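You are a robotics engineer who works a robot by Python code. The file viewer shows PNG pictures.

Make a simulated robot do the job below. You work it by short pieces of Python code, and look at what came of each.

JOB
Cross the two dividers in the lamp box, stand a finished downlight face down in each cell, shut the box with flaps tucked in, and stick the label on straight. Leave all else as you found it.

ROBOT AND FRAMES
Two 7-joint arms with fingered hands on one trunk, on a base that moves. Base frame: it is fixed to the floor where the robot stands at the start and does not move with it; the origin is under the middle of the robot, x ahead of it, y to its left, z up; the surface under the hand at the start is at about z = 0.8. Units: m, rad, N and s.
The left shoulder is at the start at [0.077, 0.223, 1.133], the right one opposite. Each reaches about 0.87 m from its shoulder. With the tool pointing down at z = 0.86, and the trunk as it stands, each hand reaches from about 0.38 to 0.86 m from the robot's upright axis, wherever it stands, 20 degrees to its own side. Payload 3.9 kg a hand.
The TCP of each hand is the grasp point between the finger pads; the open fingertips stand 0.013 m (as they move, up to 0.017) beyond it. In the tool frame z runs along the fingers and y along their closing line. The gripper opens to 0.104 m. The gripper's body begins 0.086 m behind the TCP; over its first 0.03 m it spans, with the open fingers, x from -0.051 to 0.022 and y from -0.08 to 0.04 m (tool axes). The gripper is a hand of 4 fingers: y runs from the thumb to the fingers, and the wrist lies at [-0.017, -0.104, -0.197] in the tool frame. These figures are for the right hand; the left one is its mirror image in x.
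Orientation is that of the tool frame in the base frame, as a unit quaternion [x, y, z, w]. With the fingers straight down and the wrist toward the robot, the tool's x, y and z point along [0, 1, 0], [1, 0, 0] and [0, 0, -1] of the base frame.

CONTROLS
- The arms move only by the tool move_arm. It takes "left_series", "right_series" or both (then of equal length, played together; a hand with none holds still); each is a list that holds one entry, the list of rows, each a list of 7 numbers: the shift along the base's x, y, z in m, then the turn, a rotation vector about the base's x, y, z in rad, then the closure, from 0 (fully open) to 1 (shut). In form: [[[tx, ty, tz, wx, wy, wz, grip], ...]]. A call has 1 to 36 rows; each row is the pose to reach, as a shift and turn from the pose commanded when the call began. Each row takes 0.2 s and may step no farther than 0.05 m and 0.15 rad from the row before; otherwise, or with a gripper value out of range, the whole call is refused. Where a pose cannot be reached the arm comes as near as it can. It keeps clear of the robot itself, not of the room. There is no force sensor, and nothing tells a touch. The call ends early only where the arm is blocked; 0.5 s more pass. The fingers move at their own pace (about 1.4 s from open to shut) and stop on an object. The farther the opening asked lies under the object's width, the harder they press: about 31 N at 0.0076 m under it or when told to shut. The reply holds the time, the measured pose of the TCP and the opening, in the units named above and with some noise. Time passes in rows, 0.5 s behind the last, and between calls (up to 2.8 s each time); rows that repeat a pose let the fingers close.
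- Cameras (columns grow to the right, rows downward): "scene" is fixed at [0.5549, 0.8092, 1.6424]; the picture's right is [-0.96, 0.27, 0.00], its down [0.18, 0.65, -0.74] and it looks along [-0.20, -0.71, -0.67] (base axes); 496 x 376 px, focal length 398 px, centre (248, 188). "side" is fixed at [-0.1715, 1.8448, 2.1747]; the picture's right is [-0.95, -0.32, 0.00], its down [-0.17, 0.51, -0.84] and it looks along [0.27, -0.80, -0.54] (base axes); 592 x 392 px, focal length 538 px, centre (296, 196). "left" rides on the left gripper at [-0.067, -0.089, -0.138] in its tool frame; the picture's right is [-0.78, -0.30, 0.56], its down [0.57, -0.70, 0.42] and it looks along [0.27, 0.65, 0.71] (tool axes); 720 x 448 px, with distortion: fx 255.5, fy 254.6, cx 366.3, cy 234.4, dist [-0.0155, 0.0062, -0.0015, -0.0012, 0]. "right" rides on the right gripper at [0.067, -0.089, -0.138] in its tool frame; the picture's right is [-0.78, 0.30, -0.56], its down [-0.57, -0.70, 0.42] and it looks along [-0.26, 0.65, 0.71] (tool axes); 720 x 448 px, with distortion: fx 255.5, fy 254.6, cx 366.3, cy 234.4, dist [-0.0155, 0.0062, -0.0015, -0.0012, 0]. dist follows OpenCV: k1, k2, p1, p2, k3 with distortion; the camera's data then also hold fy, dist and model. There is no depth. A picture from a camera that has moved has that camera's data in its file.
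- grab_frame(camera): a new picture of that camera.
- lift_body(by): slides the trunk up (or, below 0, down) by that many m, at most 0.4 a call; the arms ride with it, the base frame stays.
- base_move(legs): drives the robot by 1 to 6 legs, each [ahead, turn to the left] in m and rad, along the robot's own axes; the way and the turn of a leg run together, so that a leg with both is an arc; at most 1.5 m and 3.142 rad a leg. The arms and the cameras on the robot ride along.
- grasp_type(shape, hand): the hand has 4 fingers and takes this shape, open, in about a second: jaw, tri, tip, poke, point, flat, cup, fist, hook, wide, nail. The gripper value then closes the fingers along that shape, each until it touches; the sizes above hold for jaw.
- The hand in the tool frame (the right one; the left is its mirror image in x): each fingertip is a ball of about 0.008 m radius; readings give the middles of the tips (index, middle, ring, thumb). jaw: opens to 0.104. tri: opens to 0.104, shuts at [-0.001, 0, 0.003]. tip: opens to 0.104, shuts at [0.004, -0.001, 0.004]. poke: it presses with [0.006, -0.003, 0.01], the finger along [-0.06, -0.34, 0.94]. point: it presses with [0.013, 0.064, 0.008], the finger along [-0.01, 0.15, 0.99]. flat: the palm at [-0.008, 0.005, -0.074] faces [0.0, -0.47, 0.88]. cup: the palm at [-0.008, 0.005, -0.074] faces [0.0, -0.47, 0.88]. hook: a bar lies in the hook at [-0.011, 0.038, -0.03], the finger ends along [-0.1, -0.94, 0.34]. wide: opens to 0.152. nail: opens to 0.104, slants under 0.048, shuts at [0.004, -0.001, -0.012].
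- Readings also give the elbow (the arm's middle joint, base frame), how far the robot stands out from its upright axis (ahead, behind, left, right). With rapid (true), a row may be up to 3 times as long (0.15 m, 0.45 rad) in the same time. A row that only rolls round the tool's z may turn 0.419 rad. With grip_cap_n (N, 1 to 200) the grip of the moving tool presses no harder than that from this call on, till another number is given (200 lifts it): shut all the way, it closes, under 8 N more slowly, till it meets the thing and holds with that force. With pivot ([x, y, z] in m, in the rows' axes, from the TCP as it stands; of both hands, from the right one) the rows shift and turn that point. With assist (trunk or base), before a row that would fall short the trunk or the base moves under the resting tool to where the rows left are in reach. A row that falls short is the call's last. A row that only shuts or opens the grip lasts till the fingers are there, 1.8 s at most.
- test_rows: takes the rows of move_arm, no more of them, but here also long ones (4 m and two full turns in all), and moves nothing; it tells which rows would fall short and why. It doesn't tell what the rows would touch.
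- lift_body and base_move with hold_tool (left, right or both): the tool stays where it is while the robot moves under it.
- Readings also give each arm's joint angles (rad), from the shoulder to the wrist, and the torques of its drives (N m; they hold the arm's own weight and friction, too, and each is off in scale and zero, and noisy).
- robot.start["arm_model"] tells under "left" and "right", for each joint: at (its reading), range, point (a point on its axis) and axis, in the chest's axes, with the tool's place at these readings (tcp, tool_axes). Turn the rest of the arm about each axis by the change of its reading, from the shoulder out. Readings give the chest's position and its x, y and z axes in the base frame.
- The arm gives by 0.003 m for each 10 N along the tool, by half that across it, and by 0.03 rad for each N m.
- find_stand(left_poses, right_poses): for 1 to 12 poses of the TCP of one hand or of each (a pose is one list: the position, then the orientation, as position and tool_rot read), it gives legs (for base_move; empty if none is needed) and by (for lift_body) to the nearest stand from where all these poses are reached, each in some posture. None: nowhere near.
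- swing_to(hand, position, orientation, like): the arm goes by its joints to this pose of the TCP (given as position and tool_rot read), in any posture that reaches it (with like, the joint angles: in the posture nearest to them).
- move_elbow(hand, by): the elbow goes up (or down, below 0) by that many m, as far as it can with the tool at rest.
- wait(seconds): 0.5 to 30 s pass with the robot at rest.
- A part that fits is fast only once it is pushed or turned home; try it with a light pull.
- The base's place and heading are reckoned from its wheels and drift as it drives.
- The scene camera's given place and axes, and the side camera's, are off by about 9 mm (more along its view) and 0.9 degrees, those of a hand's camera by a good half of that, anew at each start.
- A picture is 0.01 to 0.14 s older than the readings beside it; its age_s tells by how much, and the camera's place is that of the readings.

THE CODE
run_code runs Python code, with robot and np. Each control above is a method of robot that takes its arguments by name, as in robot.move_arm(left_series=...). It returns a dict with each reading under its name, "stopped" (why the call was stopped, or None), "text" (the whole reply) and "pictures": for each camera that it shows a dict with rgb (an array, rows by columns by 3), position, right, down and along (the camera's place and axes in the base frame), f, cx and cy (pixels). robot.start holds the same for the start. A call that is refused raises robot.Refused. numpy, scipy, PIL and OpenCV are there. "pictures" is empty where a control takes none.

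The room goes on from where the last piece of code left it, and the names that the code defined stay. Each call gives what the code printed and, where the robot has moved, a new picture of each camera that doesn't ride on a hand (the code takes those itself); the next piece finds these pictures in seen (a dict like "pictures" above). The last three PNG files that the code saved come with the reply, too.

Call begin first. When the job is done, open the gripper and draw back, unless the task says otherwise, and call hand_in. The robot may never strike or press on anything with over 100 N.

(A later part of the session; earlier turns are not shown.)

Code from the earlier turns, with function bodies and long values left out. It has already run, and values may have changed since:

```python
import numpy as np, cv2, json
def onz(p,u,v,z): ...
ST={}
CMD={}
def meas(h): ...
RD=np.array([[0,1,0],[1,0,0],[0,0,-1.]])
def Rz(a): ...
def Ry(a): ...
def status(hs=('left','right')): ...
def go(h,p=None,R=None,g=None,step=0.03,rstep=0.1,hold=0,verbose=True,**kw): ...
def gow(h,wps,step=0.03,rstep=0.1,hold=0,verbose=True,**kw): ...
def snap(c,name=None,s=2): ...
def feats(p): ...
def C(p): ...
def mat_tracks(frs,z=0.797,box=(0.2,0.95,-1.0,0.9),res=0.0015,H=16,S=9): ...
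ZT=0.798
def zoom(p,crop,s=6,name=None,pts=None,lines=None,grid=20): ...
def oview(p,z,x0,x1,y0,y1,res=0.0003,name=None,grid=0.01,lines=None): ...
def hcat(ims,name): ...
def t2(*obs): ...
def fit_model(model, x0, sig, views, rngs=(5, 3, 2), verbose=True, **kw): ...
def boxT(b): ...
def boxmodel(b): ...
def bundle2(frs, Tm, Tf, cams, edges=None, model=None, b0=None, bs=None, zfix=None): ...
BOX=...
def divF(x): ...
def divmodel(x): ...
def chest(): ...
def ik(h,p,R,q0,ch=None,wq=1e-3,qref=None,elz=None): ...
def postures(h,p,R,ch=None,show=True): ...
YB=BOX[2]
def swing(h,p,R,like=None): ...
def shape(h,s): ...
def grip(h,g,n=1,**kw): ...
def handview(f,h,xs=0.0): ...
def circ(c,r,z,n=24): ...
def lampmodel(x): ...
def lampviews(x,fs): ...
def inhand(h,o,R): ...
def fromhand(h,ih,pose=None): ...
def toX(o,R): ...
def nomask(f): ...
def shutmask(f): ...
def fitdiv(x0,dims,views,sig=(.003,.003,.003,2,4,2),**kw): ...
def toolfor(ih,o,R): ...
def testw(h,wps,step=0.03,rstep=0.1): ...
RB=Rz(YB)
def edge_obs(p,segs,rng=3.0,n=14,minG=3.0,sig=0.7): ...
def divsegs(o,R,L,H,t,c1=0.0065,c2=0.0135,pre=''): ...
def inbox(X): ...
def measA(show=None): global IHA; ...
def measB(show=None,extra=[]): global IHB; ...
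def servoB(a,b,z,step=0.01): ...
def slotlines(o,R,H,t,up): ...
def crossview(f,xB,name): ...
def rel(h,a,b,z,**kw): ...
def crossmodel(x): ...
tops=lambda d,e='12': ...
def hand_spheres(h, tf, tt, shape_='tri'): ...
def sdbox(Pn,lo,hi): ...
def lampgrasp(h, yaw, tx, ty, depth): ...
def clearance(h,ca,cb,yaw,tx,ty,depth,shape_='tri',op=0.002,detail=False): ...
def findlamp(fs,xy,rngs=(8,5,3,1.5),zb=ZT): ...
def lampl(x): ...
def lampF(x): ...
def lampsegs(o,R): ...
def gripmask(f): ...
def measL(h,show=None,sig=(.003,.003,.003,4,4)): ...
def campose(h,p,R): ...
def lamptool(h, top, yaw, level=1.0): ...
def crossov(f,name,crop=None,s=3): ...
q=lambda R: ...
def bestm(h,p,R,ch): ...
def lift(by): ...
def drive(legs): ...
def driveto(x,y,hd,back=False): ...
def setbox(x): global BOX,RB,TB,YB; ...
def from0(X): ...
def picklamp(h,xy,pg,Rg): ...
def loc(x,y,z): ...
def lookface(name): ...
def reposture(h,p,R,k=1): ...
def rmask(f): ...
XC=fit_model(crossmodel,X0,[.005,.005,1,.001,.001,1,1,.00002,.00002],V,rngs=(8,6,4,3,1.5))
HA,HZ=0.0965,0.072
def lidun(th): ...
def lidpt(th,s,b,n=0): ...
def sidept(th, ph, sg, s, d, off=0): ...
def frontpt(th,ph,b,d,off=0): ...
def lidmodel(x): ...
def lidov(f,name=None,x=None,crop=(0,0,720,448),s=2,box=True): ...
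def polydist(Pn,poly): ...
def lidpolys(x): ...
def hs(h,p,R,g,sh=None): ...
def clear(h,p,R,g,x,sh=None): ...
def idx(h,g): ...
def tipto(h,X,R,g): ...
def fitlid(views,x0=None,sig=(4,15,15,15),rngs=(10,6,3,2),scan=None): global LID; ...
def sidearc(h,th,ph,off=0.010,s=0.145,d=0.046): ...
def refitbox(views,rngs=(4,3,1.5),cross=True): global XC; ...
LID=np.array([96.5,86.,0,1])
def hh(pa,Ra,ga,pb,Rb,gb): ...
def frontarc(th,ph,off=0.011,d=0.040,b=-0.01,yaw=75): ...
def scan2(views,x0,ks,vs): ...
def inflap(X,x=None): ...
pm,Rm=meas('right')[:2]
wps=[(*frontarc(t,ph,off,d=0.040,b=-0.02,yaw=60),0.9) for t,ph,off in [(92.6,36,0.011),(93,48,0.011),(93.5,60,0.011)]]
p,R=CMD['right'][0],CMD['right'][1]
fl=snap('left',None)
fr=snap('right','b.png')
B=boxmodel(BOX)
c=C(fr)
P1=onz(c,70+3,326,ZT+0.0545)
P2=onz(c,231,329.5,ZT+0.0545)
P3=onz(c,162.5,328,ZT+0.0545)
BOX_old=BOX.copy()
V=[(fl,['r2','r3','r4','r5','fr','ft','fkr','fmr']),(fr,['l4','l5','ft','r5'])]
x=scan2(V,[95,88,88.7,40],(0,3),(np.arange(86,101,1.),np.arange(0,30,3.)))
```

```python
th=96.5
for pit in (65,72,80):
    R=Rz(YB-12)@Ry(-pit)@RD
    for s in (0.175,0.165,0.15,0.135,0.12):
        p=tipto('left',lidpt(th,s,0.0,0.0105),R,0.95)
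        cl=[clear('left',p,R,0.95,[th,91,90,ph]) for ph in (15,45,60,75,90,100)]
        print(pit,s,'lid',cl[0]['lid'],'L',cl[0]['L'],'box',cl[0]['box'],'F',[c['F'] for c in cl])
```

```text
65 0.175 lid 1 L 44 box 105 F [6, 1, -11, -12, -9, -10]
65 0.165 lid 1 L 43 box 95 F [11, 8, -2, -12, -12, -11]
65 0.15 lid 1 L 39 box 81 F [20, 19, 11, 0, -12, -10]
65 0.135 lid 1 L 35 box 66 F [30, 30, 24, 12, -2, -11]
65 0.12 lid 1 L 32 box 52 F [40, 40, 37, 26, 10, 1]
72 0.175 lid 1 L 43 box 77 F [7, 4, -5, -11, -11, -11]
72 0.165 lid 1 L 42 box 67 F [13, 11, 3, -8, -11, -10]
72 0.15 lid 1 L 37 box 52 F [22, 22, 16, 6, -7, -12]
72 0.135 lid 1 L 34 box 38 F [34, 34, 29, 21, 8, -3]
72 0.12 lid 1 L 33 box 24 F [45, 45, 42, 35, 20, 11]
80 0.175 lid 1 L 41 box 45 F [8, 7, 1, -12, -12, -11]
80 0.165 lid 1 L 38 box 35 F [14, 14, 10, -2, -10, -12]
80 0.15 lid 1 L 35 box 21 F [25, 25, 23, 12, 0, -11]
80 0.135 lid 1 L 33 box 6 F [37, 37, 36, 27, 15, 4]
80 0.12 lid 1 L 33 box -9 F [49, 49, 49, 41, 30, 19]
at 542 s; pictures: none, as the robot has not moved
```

```python
th=96.5
u,nn=lidun(th); uW=RB@u; nW=RB@nn
RL=Rz(YB-12)@Ry(-72)@RD
pS=tipto('left',lidpt(th,0.16,0.0,0.0095),RL,0.95)
wps=[(pS+nW*0.012,RL,0.95),(pS,RL,0.95)]
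print(testw('left',wps))
gow('left',wps,step=0.012)
def frontarc(th,ph,off=0.011,d=0.046,b=0.0,yaw=62):
    R=Rz(YB+yaw)@RD
    X=frontpt(th,ph,b,d,off)
    return X-R@np.array([0.004,0,0.003]),R
p0,R=frontarc(th,14,0.03)
wps=[(np.r_[p0[:2],1.163],R,0.9),(p0,R,0.9)]
print(testw('right',wps))
gow('right',wps,step=0.02)
def chk(phs,ths=np.arange(88,101,1.),show=True):
    global fl,fr
    fl=snap('left',None); fr=snap('right',None)
    V=[(fl,['r2','r3','r4','r5','fr','ft','fkr','fmr']),(fr,['l4','l5','r5'])]
    x=scan2(V,LID,(0,3),(ths,phs))
    fitlid(V,x0=x,sig=(4,2,2,15),rngs=(4,3,2))
    if show: lidov(fl,'a.png'); zoom(fr,(0,100,460,448),2.5,'b.png',lines=list(crossmodel(XC).values())+list(lidmodel(LID).values()))
    status(); pm,Rm=meas('right')[:2]; print('b,d,off',inflap(pm+Rm@np.array([0.004,0,0.003])))
wps=[(*frontarc(t,ph,off),0.9) for t,ph,off in [(96.5,14,0.015),(96,22,0.012),(95.5,32,0.011),(95.2,44,0.011)]]
gow('right',wps,step=0.005,hold=1)
chk(np.arange(20,60,3.))
```

```text
every row is in reach
True
left p [ 0.6007 -0.0885  1.0208] err [ 2.5403  0.1737 -0.4018] rerr [0.  0.1 0.1] w 0.0057 q [ 0.48  0.39 -0.75  1.13 -2.05 -0.68  2.68] el [0.09 0.12 1.08]
t 544.2 base [-0.0894, -0.215, 0.167] chest z 1.3076 stopped None
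every row is in reach
True
right p [ 0.6435 -0.0966  1.1107] err [-0.7935 -1.3109  0.3927] rerr [0.2 0.1 0.1] w 0.0116 q [ 1.36  0.43 -0.95  0.91  1.49 -1.09 -0.38] el [ 0.33 -0.39  1.29]
t 545.7 base [-0.0894, -0.215, 0.167] chest z 1.3076 stopped None
right p [ 0.5957 -0.1016  1.1048] err [-0.5495 -1.7925  0.8357] rerr [ 0.1 -0.1  0.3] w 0.0096 q [ 1.26  0.6  -1.    1.3   1.43 -1.05 -0.16] el [ 0.32 -0.45  1.27]
t 548.7 base [-0.0894, -0.215, 0.167] chest z 1.3081 stopped None
frame 134 left
frame 135 right
fit [99.3013 89.9929 88.8356 56.0219] [(50, 0.66), (20, 0.32)]
Traceback (most recent call last):
  File "code93", line 26, in <module>
    chk(np.arange(20,60,3.))
    ~~~^^^^^^^^^^^^^^^^^^^^^
  File "code93", line 22, in chk
    if show: lidov(fl,'a.png'); zoom(fr,(0,100,460,448),2.5,'b.png',lines=list(crossmodel(XC).values())+list(lidmodel(LID).values()))
                                ~~~~^^^^^^^^^^^^^^^^^^^^^^^^^^^^^^^^^^^^^^^^^^^^^^^^^^^^^^^^^^^^^^^^^^^^^^^^^^^^^^^^^^^^^^^^^^^^^^^^^
  File "code10", line 9, in zoom
    im=Image.fromarray(np.asarray(p['rgb'])).crop(crop).resize(((u1-u0)*s,(v1-v0)*s),Image.BICUBIC); dr=ImageDraw.Draw(im)
TypeError: 'float' object cannot be interpreted as an integer
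at 549 s; pictures: scene, side, a.png
```

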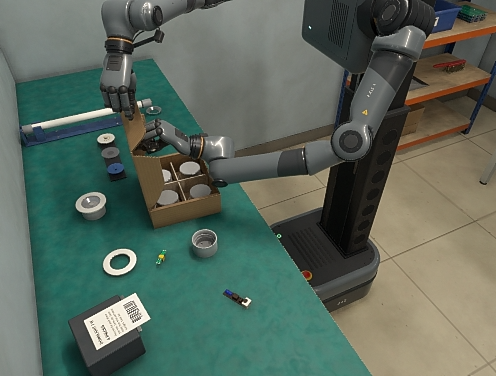

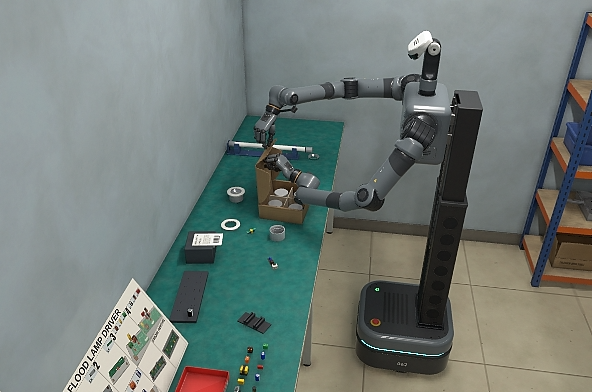

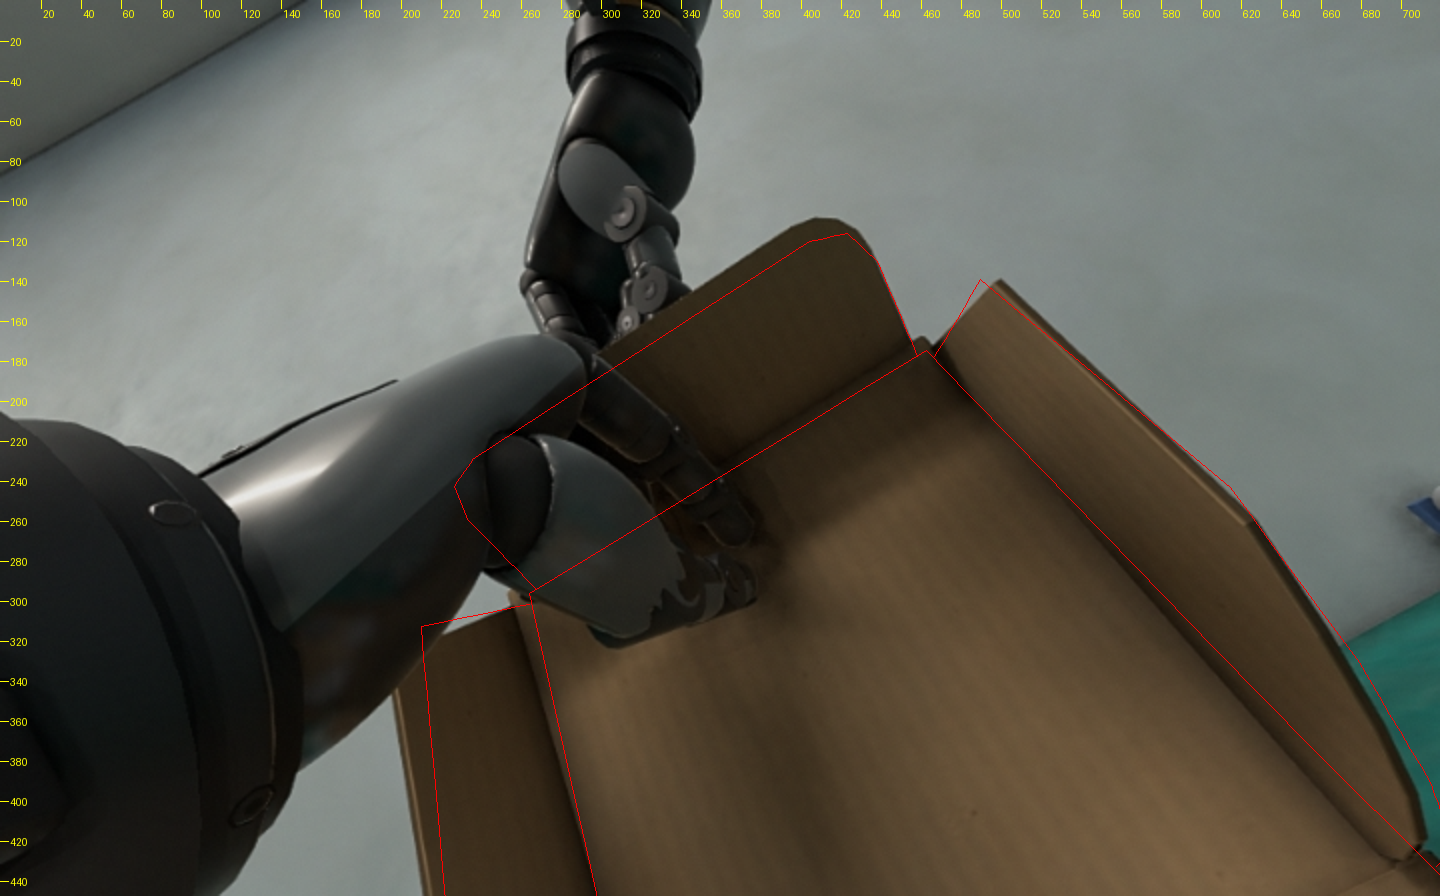

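```python
BKr=['Rti','Rto','Fti','Fto','Antop1','Antop2','Aftop1','Aftop2','Bntop1','Bntop2','Bftop1','Bftop2']
def chk(phs,ths=np.arange(88,101,1.),show=True,new=True,box=True):
    global fl,fr
    if new: fl=snap('left',None); fr=snap('right',None)
    if box: refitbox([(fr,BKr)],rngs=(5,3,2))
    V=[(fl,['r2','r3','r4','r5','fr','ft','fkr','fmr']),(fr,['l4','l5','r5'])]
    x=scan2(V,LID,(0,3),(ths,phs))
    fitlid(V,x0=x,sig=(4,2,2,15),rngs=(4,3,2))
    if show: lidov(fl,'a.png'); zoom(fr,(0,100,460,448),3,'b.png',lines=list(crossmodel(XC).values())+list(lidmodel(LID).values()))
    status(); pm,Rm=meas('right')[:2]; print('b,d,off',inflap(pm+Rm@np.array([0.004,0,0.003])))
chk(np.arange(20,60,3.),new=False)
```

```text
fit [ 0.5006 -0.1067  5.1548 -0.0027 -0.0006  0.7957  0.4469  0.0545  0.0545] [(128, 0.27)]
fit [98.978  89.5461 88.7014 54.4962] [(52, 0.66), (21, 0.37)]
left p [ 0.5957 -0.089   1.0211] err [-2.4597 -0.3263 -0.1018] rerr [ 0.1 -0.1  0.1] w 0.0042 q [ 0.48  0.39 -0.75  1.14 -2.05 -0.68  2.68] el [0.09 0.12 1.08]
right p [ 0.5957 -0.1016  1.1048] err [-0.5495 -1.7925  0.8357] rerr [ 0.1 -0.1  0.3] w 0.0096 q [ 1.26  0.6  -1.    1.3   1.43 -1.05 -0.16] el [ 0.32 -0.45  1.27]
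t 548.7 base [-0.0894, -0.215, 0.167] chest z 1.3081 stopped None
b,d,off [-0.0016  0.0562  0.0081]
at 549 s; pictures: a.png, b.png
```

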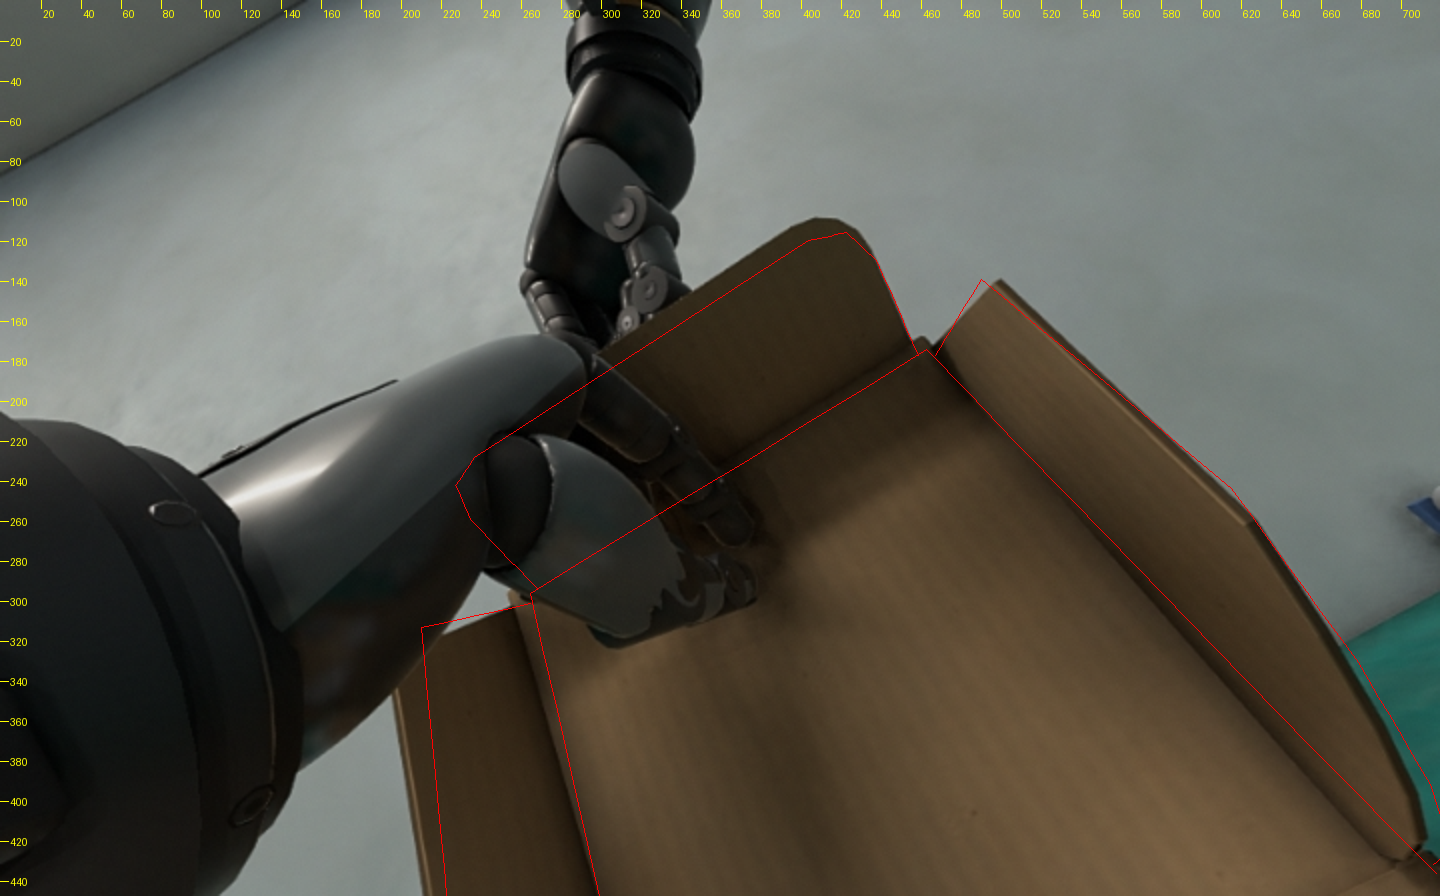

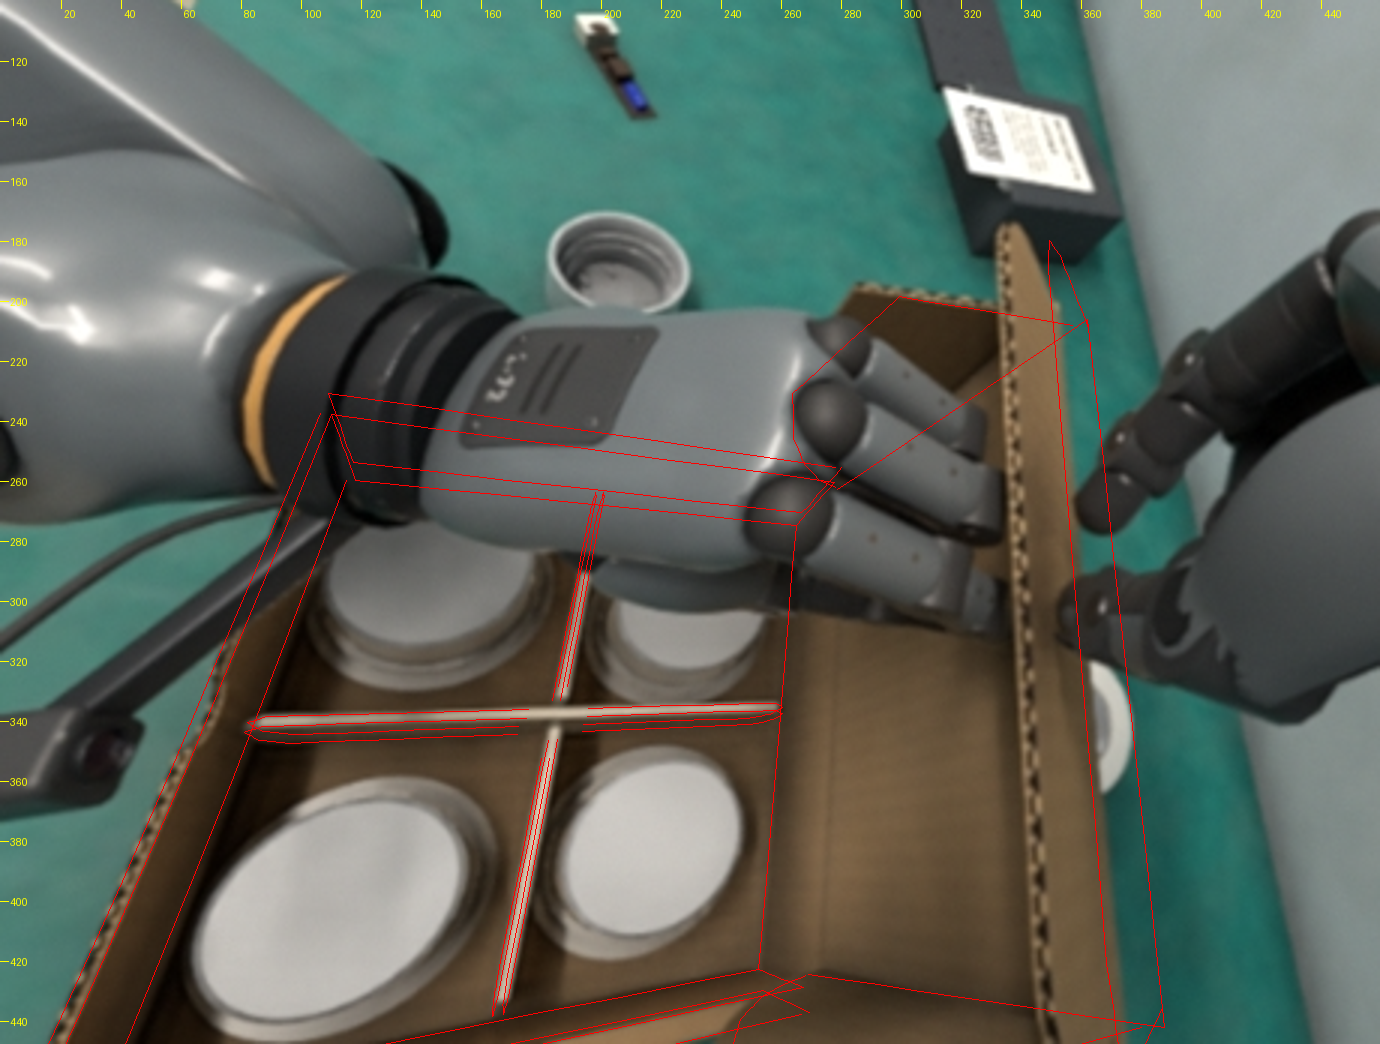

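```python
def chk(phs,ths=np.arange(88,101,1.),show=True,new=True,box=True):
    global fl,fr
    if new: fl=snap('left',None); fr=snap('right',None)
    if box: refitbox([(fr,BKr)],rngs=(5,3,2))
    V=[(fl,['fr','ft','fkr','fmr']),(fr,['l5','ft','fc','fl'])]
    x=scan2(V,LID,(0,3),(ths,phs))
    fitlid(V,x0=x,sig=(4,.2,.2,15),rngs=(3,2))
    if show: lidov(fl,'a.png'); zoom(fr,(0,100,460,448),3,'b.png',lines=list(crossmodel(XC).values())+list(lidmodel(LID).values()))
    status(); pm,Rm=meas('right')[:2]; print('b,d,off',inflap(pm+Rm@np.array([0.004,0,0.003])))
chk(np.arange(40,62,2.),np.arange(92,97.5,0.7),new=False,box=False)
```

```text
fit [95.9546 89.6699 88.7014 42.9337] [(30, 0.59), (33, 0.5)]
left p [ 0.5957 -0.089   1.0211] err [-2.4597 -0.3263 -0.1018] rerr [ 0.1 -0.1  0.1] w 0.0042 q [ 0.48  0.39 -0.75  1.14 -2.05 -0.68  2.68] el [0.09 0.12 1.08]
right p [ 0.5957 -0.1016  1.1048] err [-0.5495 -1.7925  0.8357] rerr [ 0.1 -0.1  0.3] w 0.0096 q [ 1.26  0.6  -1.    1.3   1.43 -1.05 -0.16] el [ 0.32 -0.45  1.27]
t 548.7 base [-0.0894, -0.215, 0.167] chest z 1.3081 stopped None
b,d,off [-0.0016  0.0497  0.0068]
at 549 s; pictures: a.png, b.png
```

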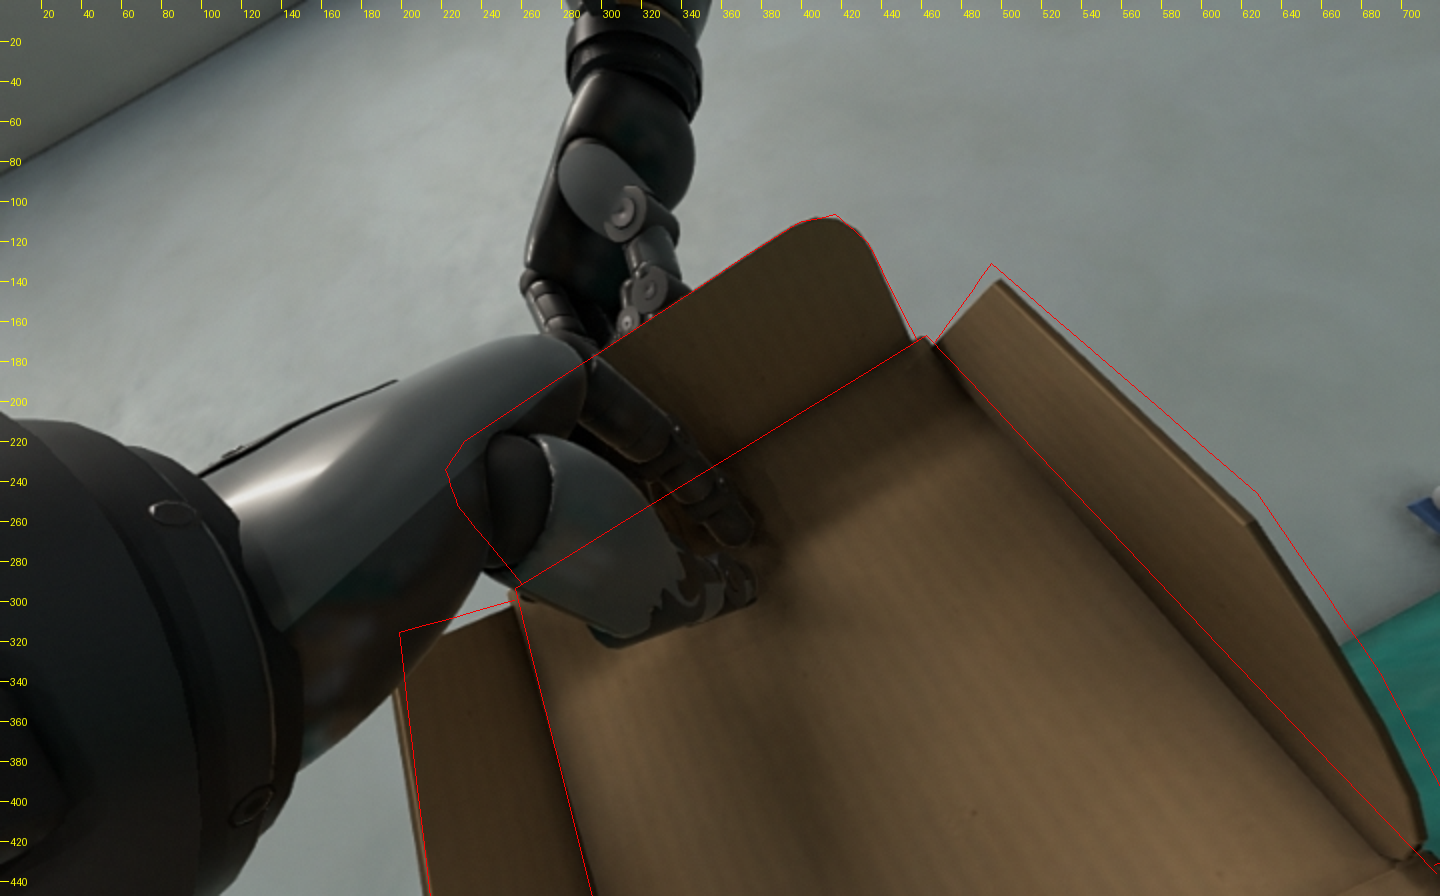

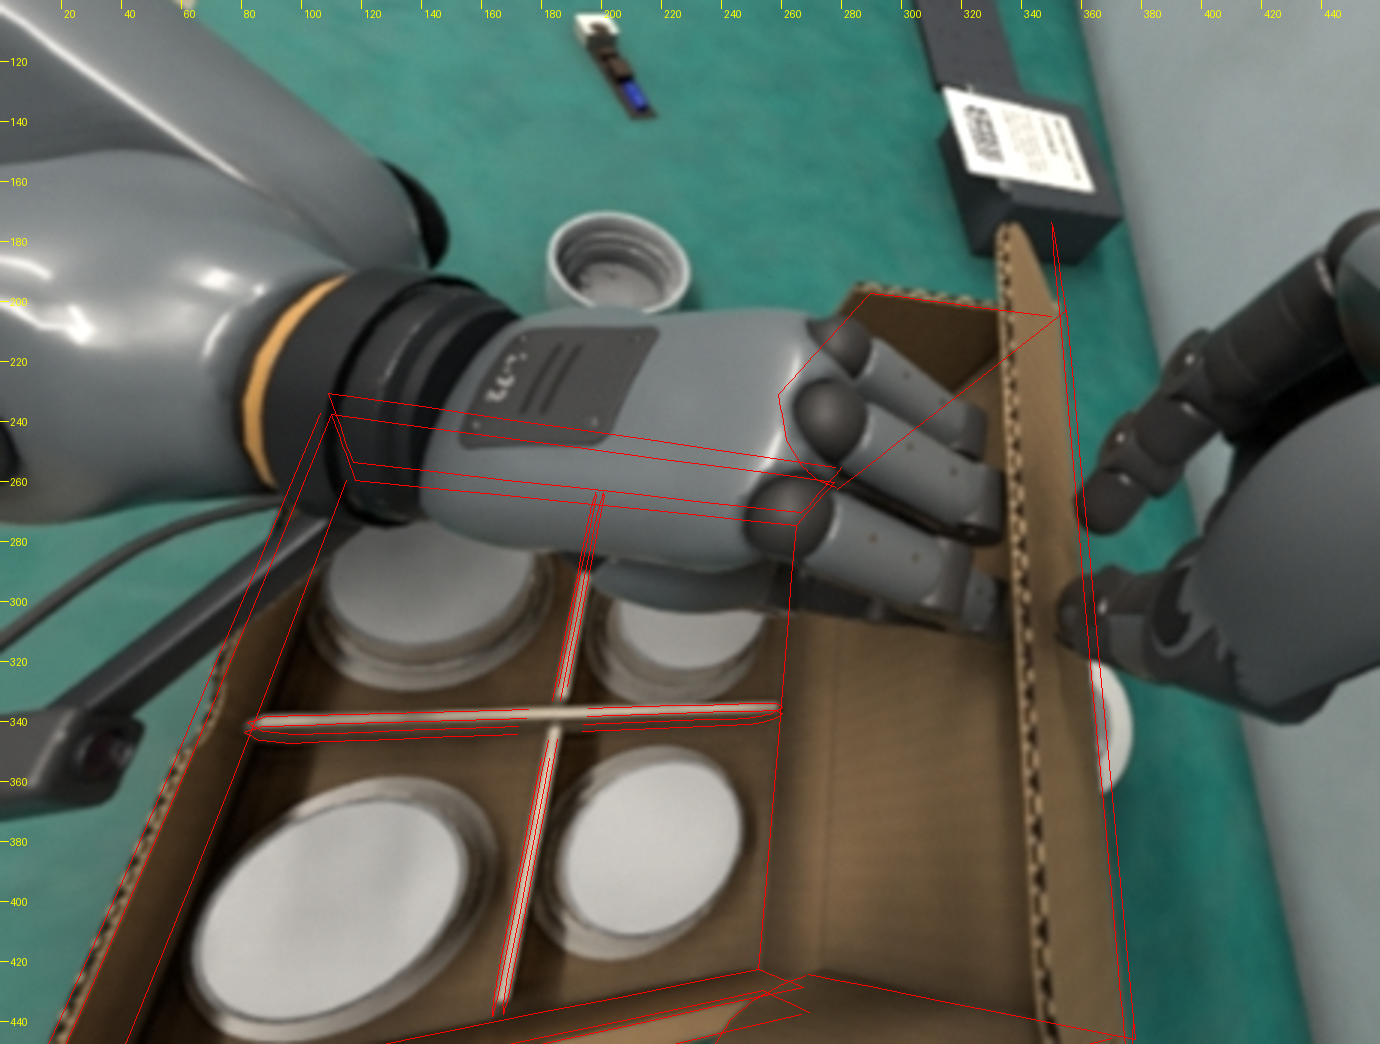

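```python
LID[3]=56
gow('right',[(*frontarc(95.5,32,0.011),0.9),(*frontarc(96,20,0.012),0.9)],step=0.008)
RL2=Rz(YB-12)@Ry(-66)@RD
pS2=tipto('left',lidpt(96.3,0.108,0.0,0.0095),RL2,0.95)
print([clear('left',pS2,RL2,0.95,[96,91,90,ph]) for ph in (90,100,105)])
pl=CMD['left'][0]
gow('left',[(pl+nW*0.008,RL,0.95),(pS2+nW*0.008,RL2,0.95),(pS2,RL2,0.95)],step=0.012)
wps=[(*frontarc(t,ph,off,d=0.044),0.9) for t,ph,off in [(95.8,32,0.011),(95.5,44,0.011),(95.5,56,0.012),(95.5,68,0.012)]]
gow('right',wps,step=0.005,hold=1)
chk(np.arange(60,92,2.),np.arange(91,98,0.7))
```

```text
right p [ 0.6184 -0.0982  1.1081] err [-2.2237 -0.4492 -0.4013] rerr [0.3 0.2 0. ] w 0.0102 q [ 1.3   0.53 -0.98  1.14  1.46 -1.07 -0.24] el [ 0.33 -0.43  1.28]
t 550.1 base [-0.0893, -0.215, 0.167] chest z 1.3071 stopped None
[{'lid': 0, 'L': 31, 'R': 89, 'F': 21, 'box': 36, 'table': 105}, {'lid': 0, 'L': 31, 'R': 89, 'F': 11, 'box': 36, 'table': 105}, {'lid': 0, 'L': 31, 'R': 89, 'F': 7, 'box': 36, 'table': 105}]
left p [ 0.5928 -0.0892  0.9695] err [ 0.6407 -0.0166 -0.8336] rerr [ 0.  -0.2  0.1] w 0.0059 q [ 0.48  0.38 -0.8   1.06 -2.03 -0.66  2.7 ] el [0.09 0.11 1.07]
t 552.2 base [-0.0894, -0.215, 0.167] chest z 1.3071 stopped None
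right p [ 0.5842 -0.1003  1.0955] err [-0.9242  0.6533  3.409 ] rerr [ 0.3 -0.4  0. ] w 0.0115 q [ 1.24  0.63 -1.02  1.37  1.4  -1.03 -0.1 ] el [ 0.32 -0.47  1.26]
t 554.8 base [-0.0894, -0.215, 0.167] chest z 1.3065 stopped None
frame 136 left
frame 137 right
fit [ 0.5014 -0.1061  4.7359 -0.003  -0.0012  1.213   0.8852  0.0545  0.0545] [(122, 0.27)]
fit [91.5633 89.8381 88.7014 57.9513] [(33, 1.72), (36, 0.54)]
left p [ 0.5864 -0.09    0.9713] err [-5.7593 -0.8166  0.9664] rerr [-0.1 -0.4 -0.1] w 0.0062 q [ 0.46  0.38 -0.79  1.08 -2.03 -0.66  2.69] el [0.09 0.11 1.07]
right p [ 0.5842 -0.1003  1.0955] err [-0.9242  0.6533  3.409 ] rerr [ 0.3 -0.4  0. ] w 0.0115 q [ 1.24  0.63 -1.02  1.37  1.4  -1.03 -0.1 ] el [ 0.32 -0.47  1.26]
t 554.8 base [-0.0894, -0.215, 0.167] chest z 1.3065 stopped None
b,d,off [0.0008 0.0371 0.0157]
at 555 s; pictures: scene, side, a.png, b.png
```

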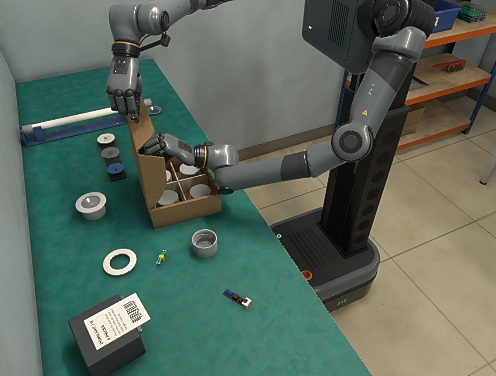

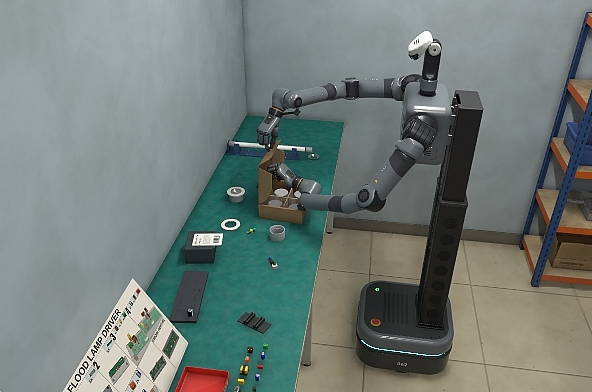

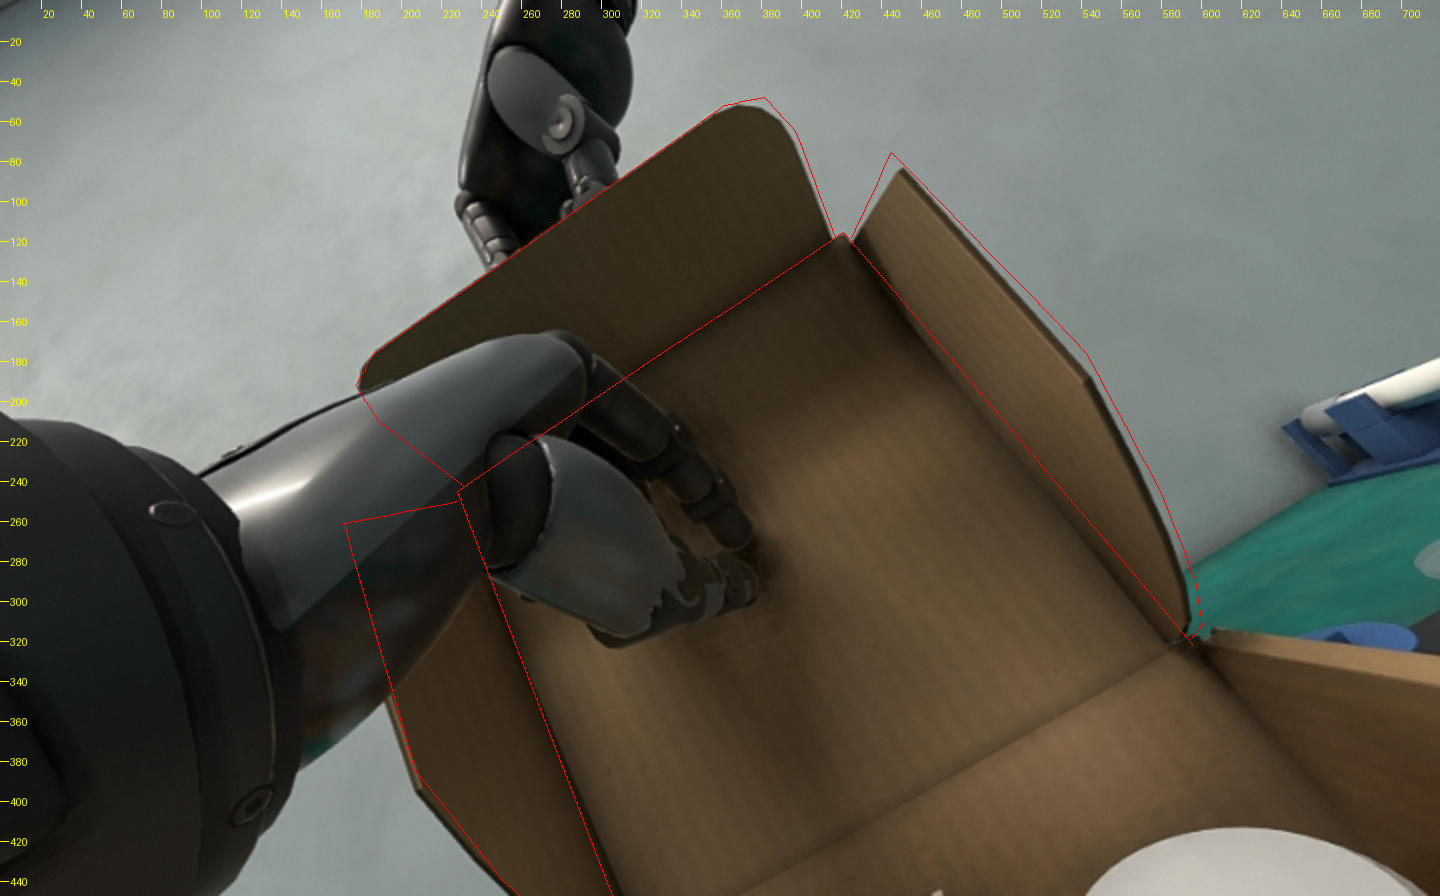

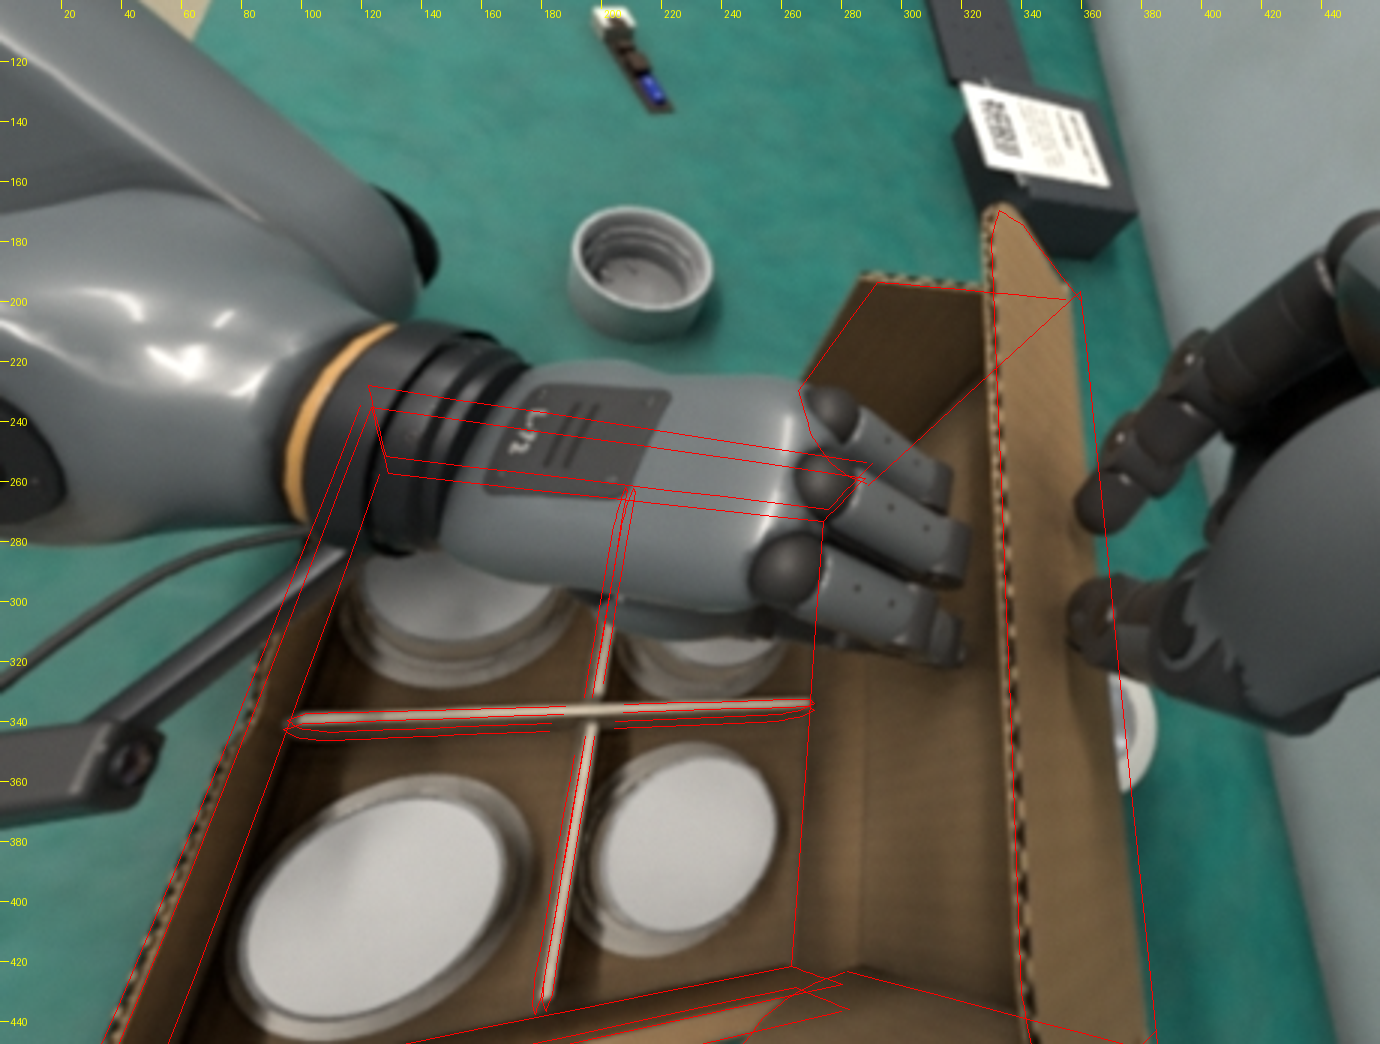

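```python
p,R=CMD['right'][0],CMD['right'][1]
go('right',p+RB@np.array([-0.001,0,-0.014]),R,0.9,step=0.003,hold=1)
chk(np.arange(60,92,2.),np.arange(90,98,0.7))
```

```text
right p [ 0.5841 -0.1012  1.0812] err [-0.0276 -0.1641  3.109 ] rerr [ 0.2 -0.2  0. ] w 0.0109 q [ 1.22  0.62 -1.03  1.37  1.39 -1.01 -0.1 ] el [ 0.32 -0.46  1.26]
t 556.5 base [-0.0893, -0.215, 0.167] chest z 1.3069 stopped None
frame 138 left
frame 139 right
fit [ 0.5026 -0.1047  4.6413 -0.0031 -0.0013  1.1156  0.902   0.0545  0.0545] [(121, 0.26)]
fit [93.0251 89.8609 88.7014 84.8999] [(31, 0.22), (38, 0.89)]
left p [ 0.5881 -0.0897  0.9684] err [-4.0593 -0.5166 -1.9336] rerr [ 0.  -0.1 -0. ] w 0.0042 q [ 0.47  0.38 -0.79  1.07 -2.03 -0.66  2.7 ] el [0.09 0.11 1.07]
right p [ 0.5841 -0.1012  1.0812] err [-0.0276 -0.1641  3.109 ] rerr [ 0.2 -0.2  0. ] w 0.0109 q [ 1.22  0.62 -1.03  1.37  1.39 -1.01 -0.1 ] el [ 0.32 -0.46  1.26]
t 556.5 base [-0.0893, -0.215, 0.167] chest z 1.3069 stopped None
b,d,off [-0.0012  0.0309  0.0152]
at 557 s; pictures: scene, side, a.png, b.png
```

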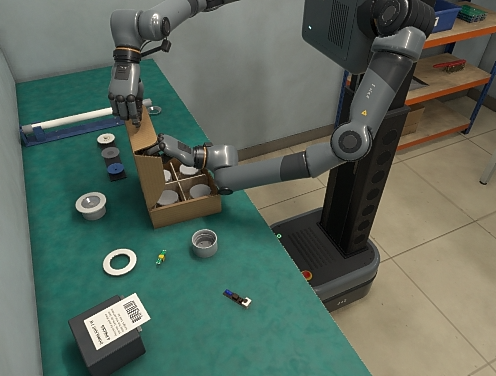

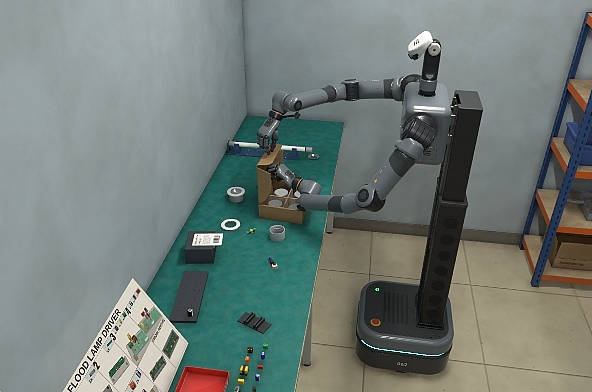

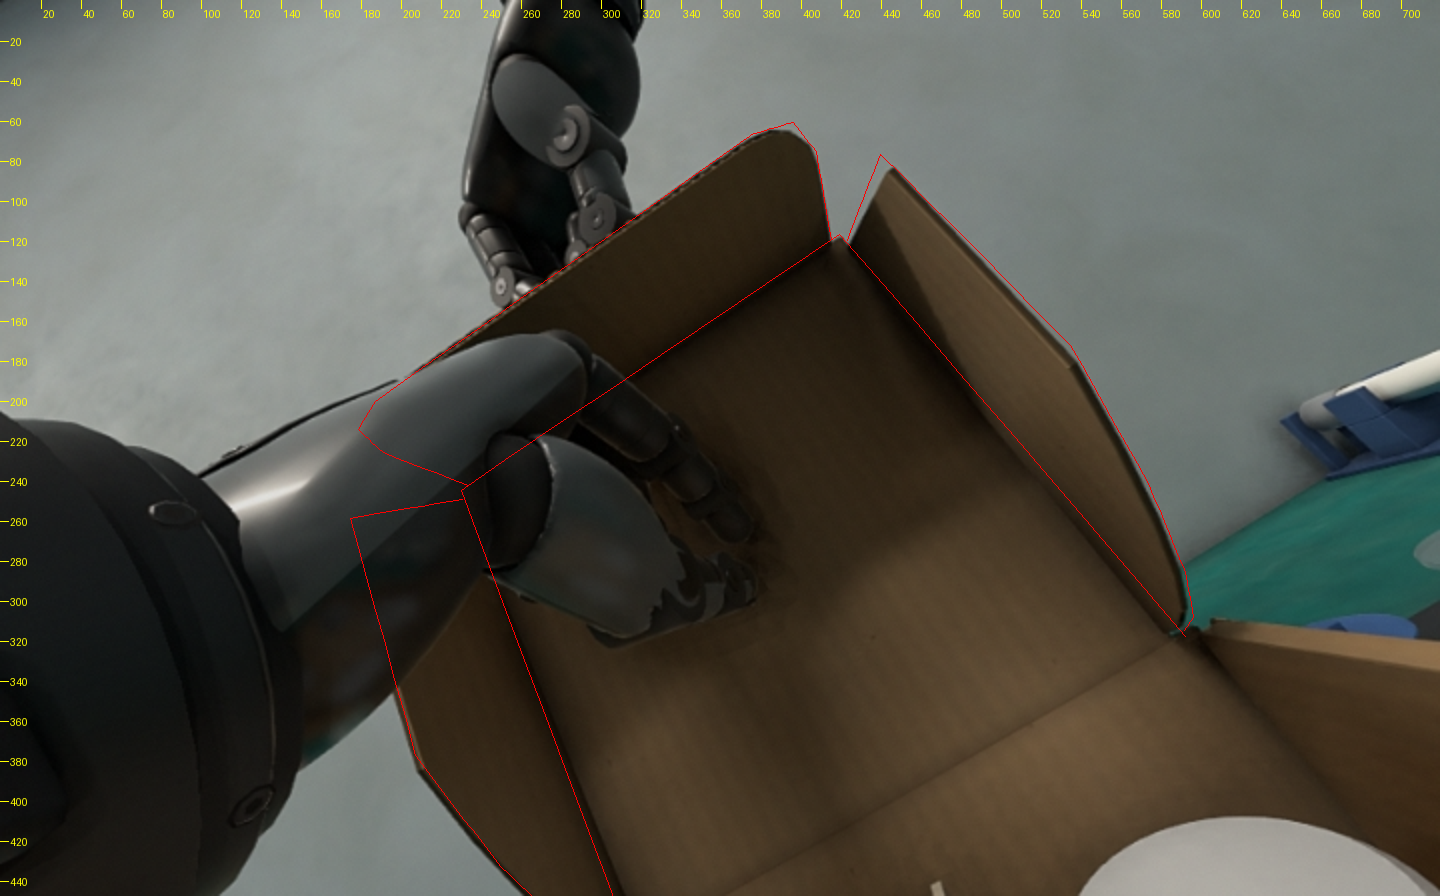

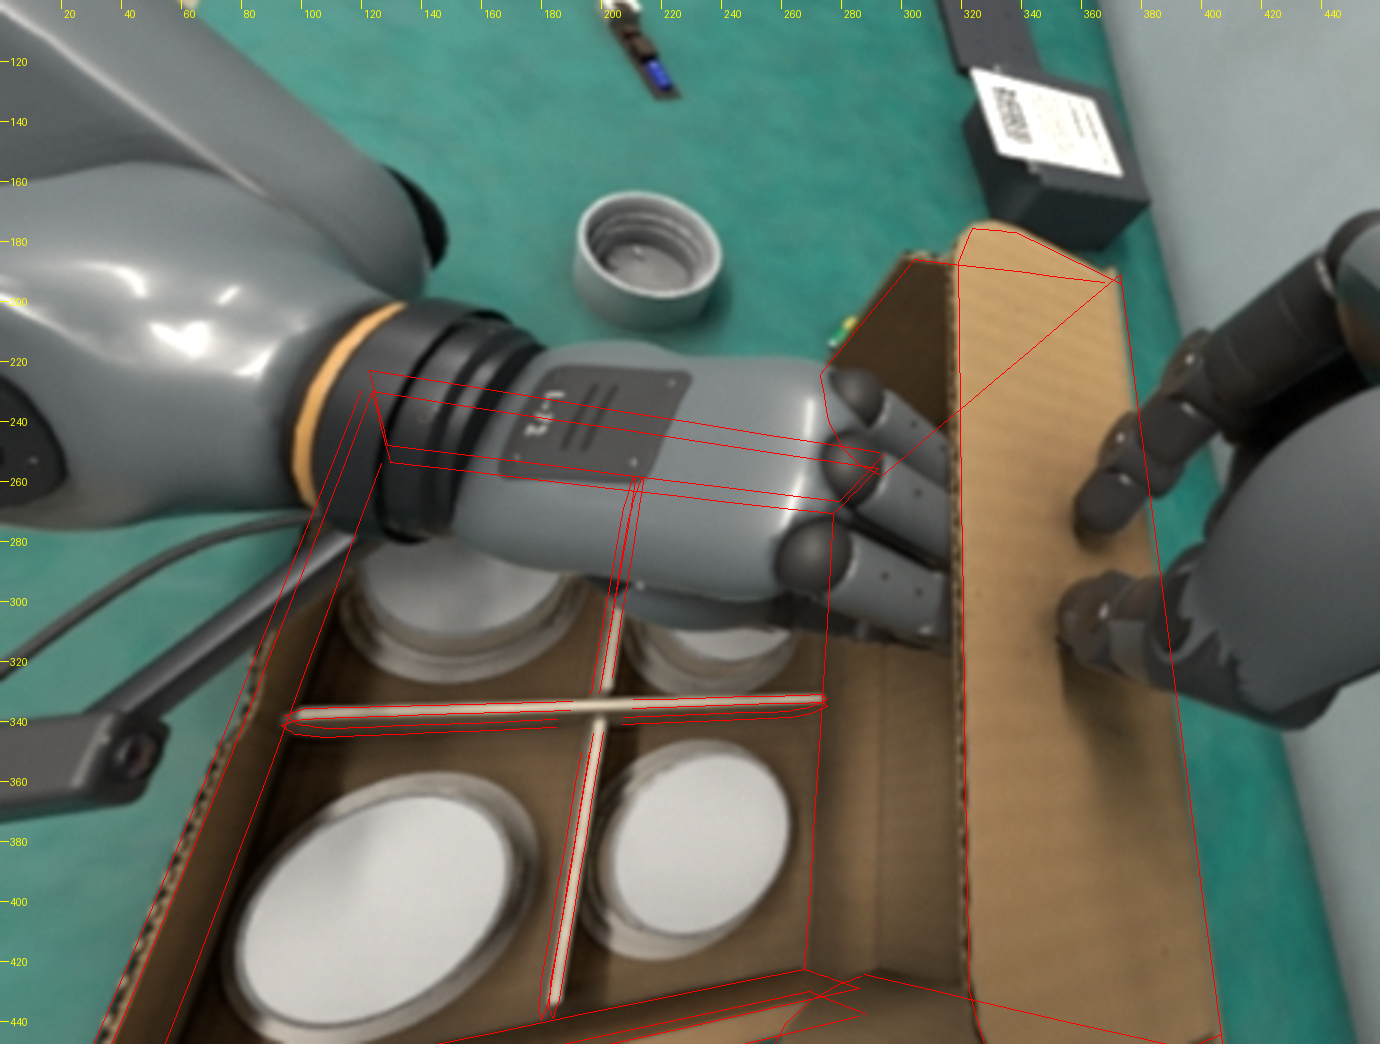

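```python
p,R=CMD['right'][0],CMD['right'][1]
go('right',p+RB@np.array([0.0,0,-0.004]),R,0.9,step=0.002,hold=1)
TQ=[]
def logq(h): TQ.append((ST['time_s'],np.array(ST[h+'_joint angles']),np.array(ST[h+'_joint torques']),meas(h)[0]-CMD[h][0]))
logq('right')
chk(np.arange(80,104,2.),np.arange(90,98,0.7),show=False)
p=CMD['right'][0].copy()
for dz,da in ((0.006,0.001),(0.013,0.004),(0.024,0.010),(0.04,0.02)):
    go('right',p+RB@np.array([da,0,dz]),R,0.9,step=0.004,verbose=False); logq('right')
for t in TQ: print(t[0],t[2].round(2),(t[3]*1000).round(1))
chk(np.arange(50,80,2.),np.arange(90,99,0.7))
```

```text
right p [ 0.5827 -0.102   1.0762] err [-1.4276 -0.9641  2.109 ] rerr [ 0.1 -0.1  0. ] w 0.0109 q [ 1.21  0.62 -1.03  1.37  1.38 -1.   -0.1 ] el [ 0.32 -0.46  1.26]
t 557.7 base [-0.0894, -0.215, 0.167] chest z 1.3069 stopped None
frame 140 left
frame 141 right
fit [ 0.5029 -0.1057  4.6775 -0.0033 -0.0017  1.0683  0.8323  0.0545  0.0545] [(120, 0.24)]
fit [93.1204 89.8489 88.7014 89.5069] [(25, 1.5), (38, 0.24)]
left p [ 0.5903 -0.0883  0.9696] err [-1.8593  0.8834 -0.7336] rerr [ 0.1 -0.1  0. ] w 0.0063 q [ 0.47  0.38 -0.79  1.07 -2.03 -0.65  2.7 ] el [0.09 0.11 1.07]
right p [ 0.5827 -0.102   1.0762] err [-1.4276 -0.9641  2.109 ] rerr [ 0.1 -0.1  0. ] w 0.0109 q [ 1.21  0.62 -1.03  1.37  1.38 -1.   -0.1 ] el [ 0.32 -0.46  1.26]
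t 557.7 base [-0.0894, -0.215, 0.167] chest z 1.3069 stopped None
b,d,off [-0.001   0.0314  0.0125]
557.7 [17.25  3.5   5.55  2.37 -0.15  0.01  0.06] [-1.4 -1.   2.1]
558.6 [18.78  4.18  6.23  2.26 -0.26  0.1   0.03] [-2.1 -0.   0.8]
559.5 [19.94  3.79  6.64  1.99 -0.29  0.21  0.01] [-0.9  0.8  1.7]
560.8 [20.9   4.08  7.18  2.53 -0.48  0.53  0.04] [-2.3 -0.1 -0.5]
562.1 [21.52  4.27  7.14  2.22 -0.43  0.44  0.04] [ 0.3 -0.4  0.5]
frame 142 left
frame 143 right
fit [ 0.5013 -0.1049  5.2439 -0.0029 -0.001   0.7892  0.3853  0.0545  0.0545] [(118, 0.26)]
fit [95.5033 89.991  88.7014 61.0908] [(35, 1.28), (46, 0.77)]
left p [ 0.5932 -0.0879  0.969 ] err [ 1.0407  1.2834 -1.3336] rerr [-0.1 -0.  -0.1] w 0.0055 q [ 0.48  0.38 -0.79  1.06 -2.03 -0.66  2.7 ] el [0.09 0.12 1.07]
right p [ 0.6044 -0.0998  1.1146] err [ 0.339  -0.3951  0.509 ] rerr [0. 0. 0.] w 0.0101 q [ 1.29  0.59 -0.99  1.26  1.44 -1.07 -0.17] el [ 0.33 -0.45  1.28]
t 562.1 base [-0.0894, -0.215, 0.167] chest z 1.3056 stopped None
b,d,off [-0.0024  0.0426  0.0356]
at 562 s; pictures: scene, side, a.png, b.png
```

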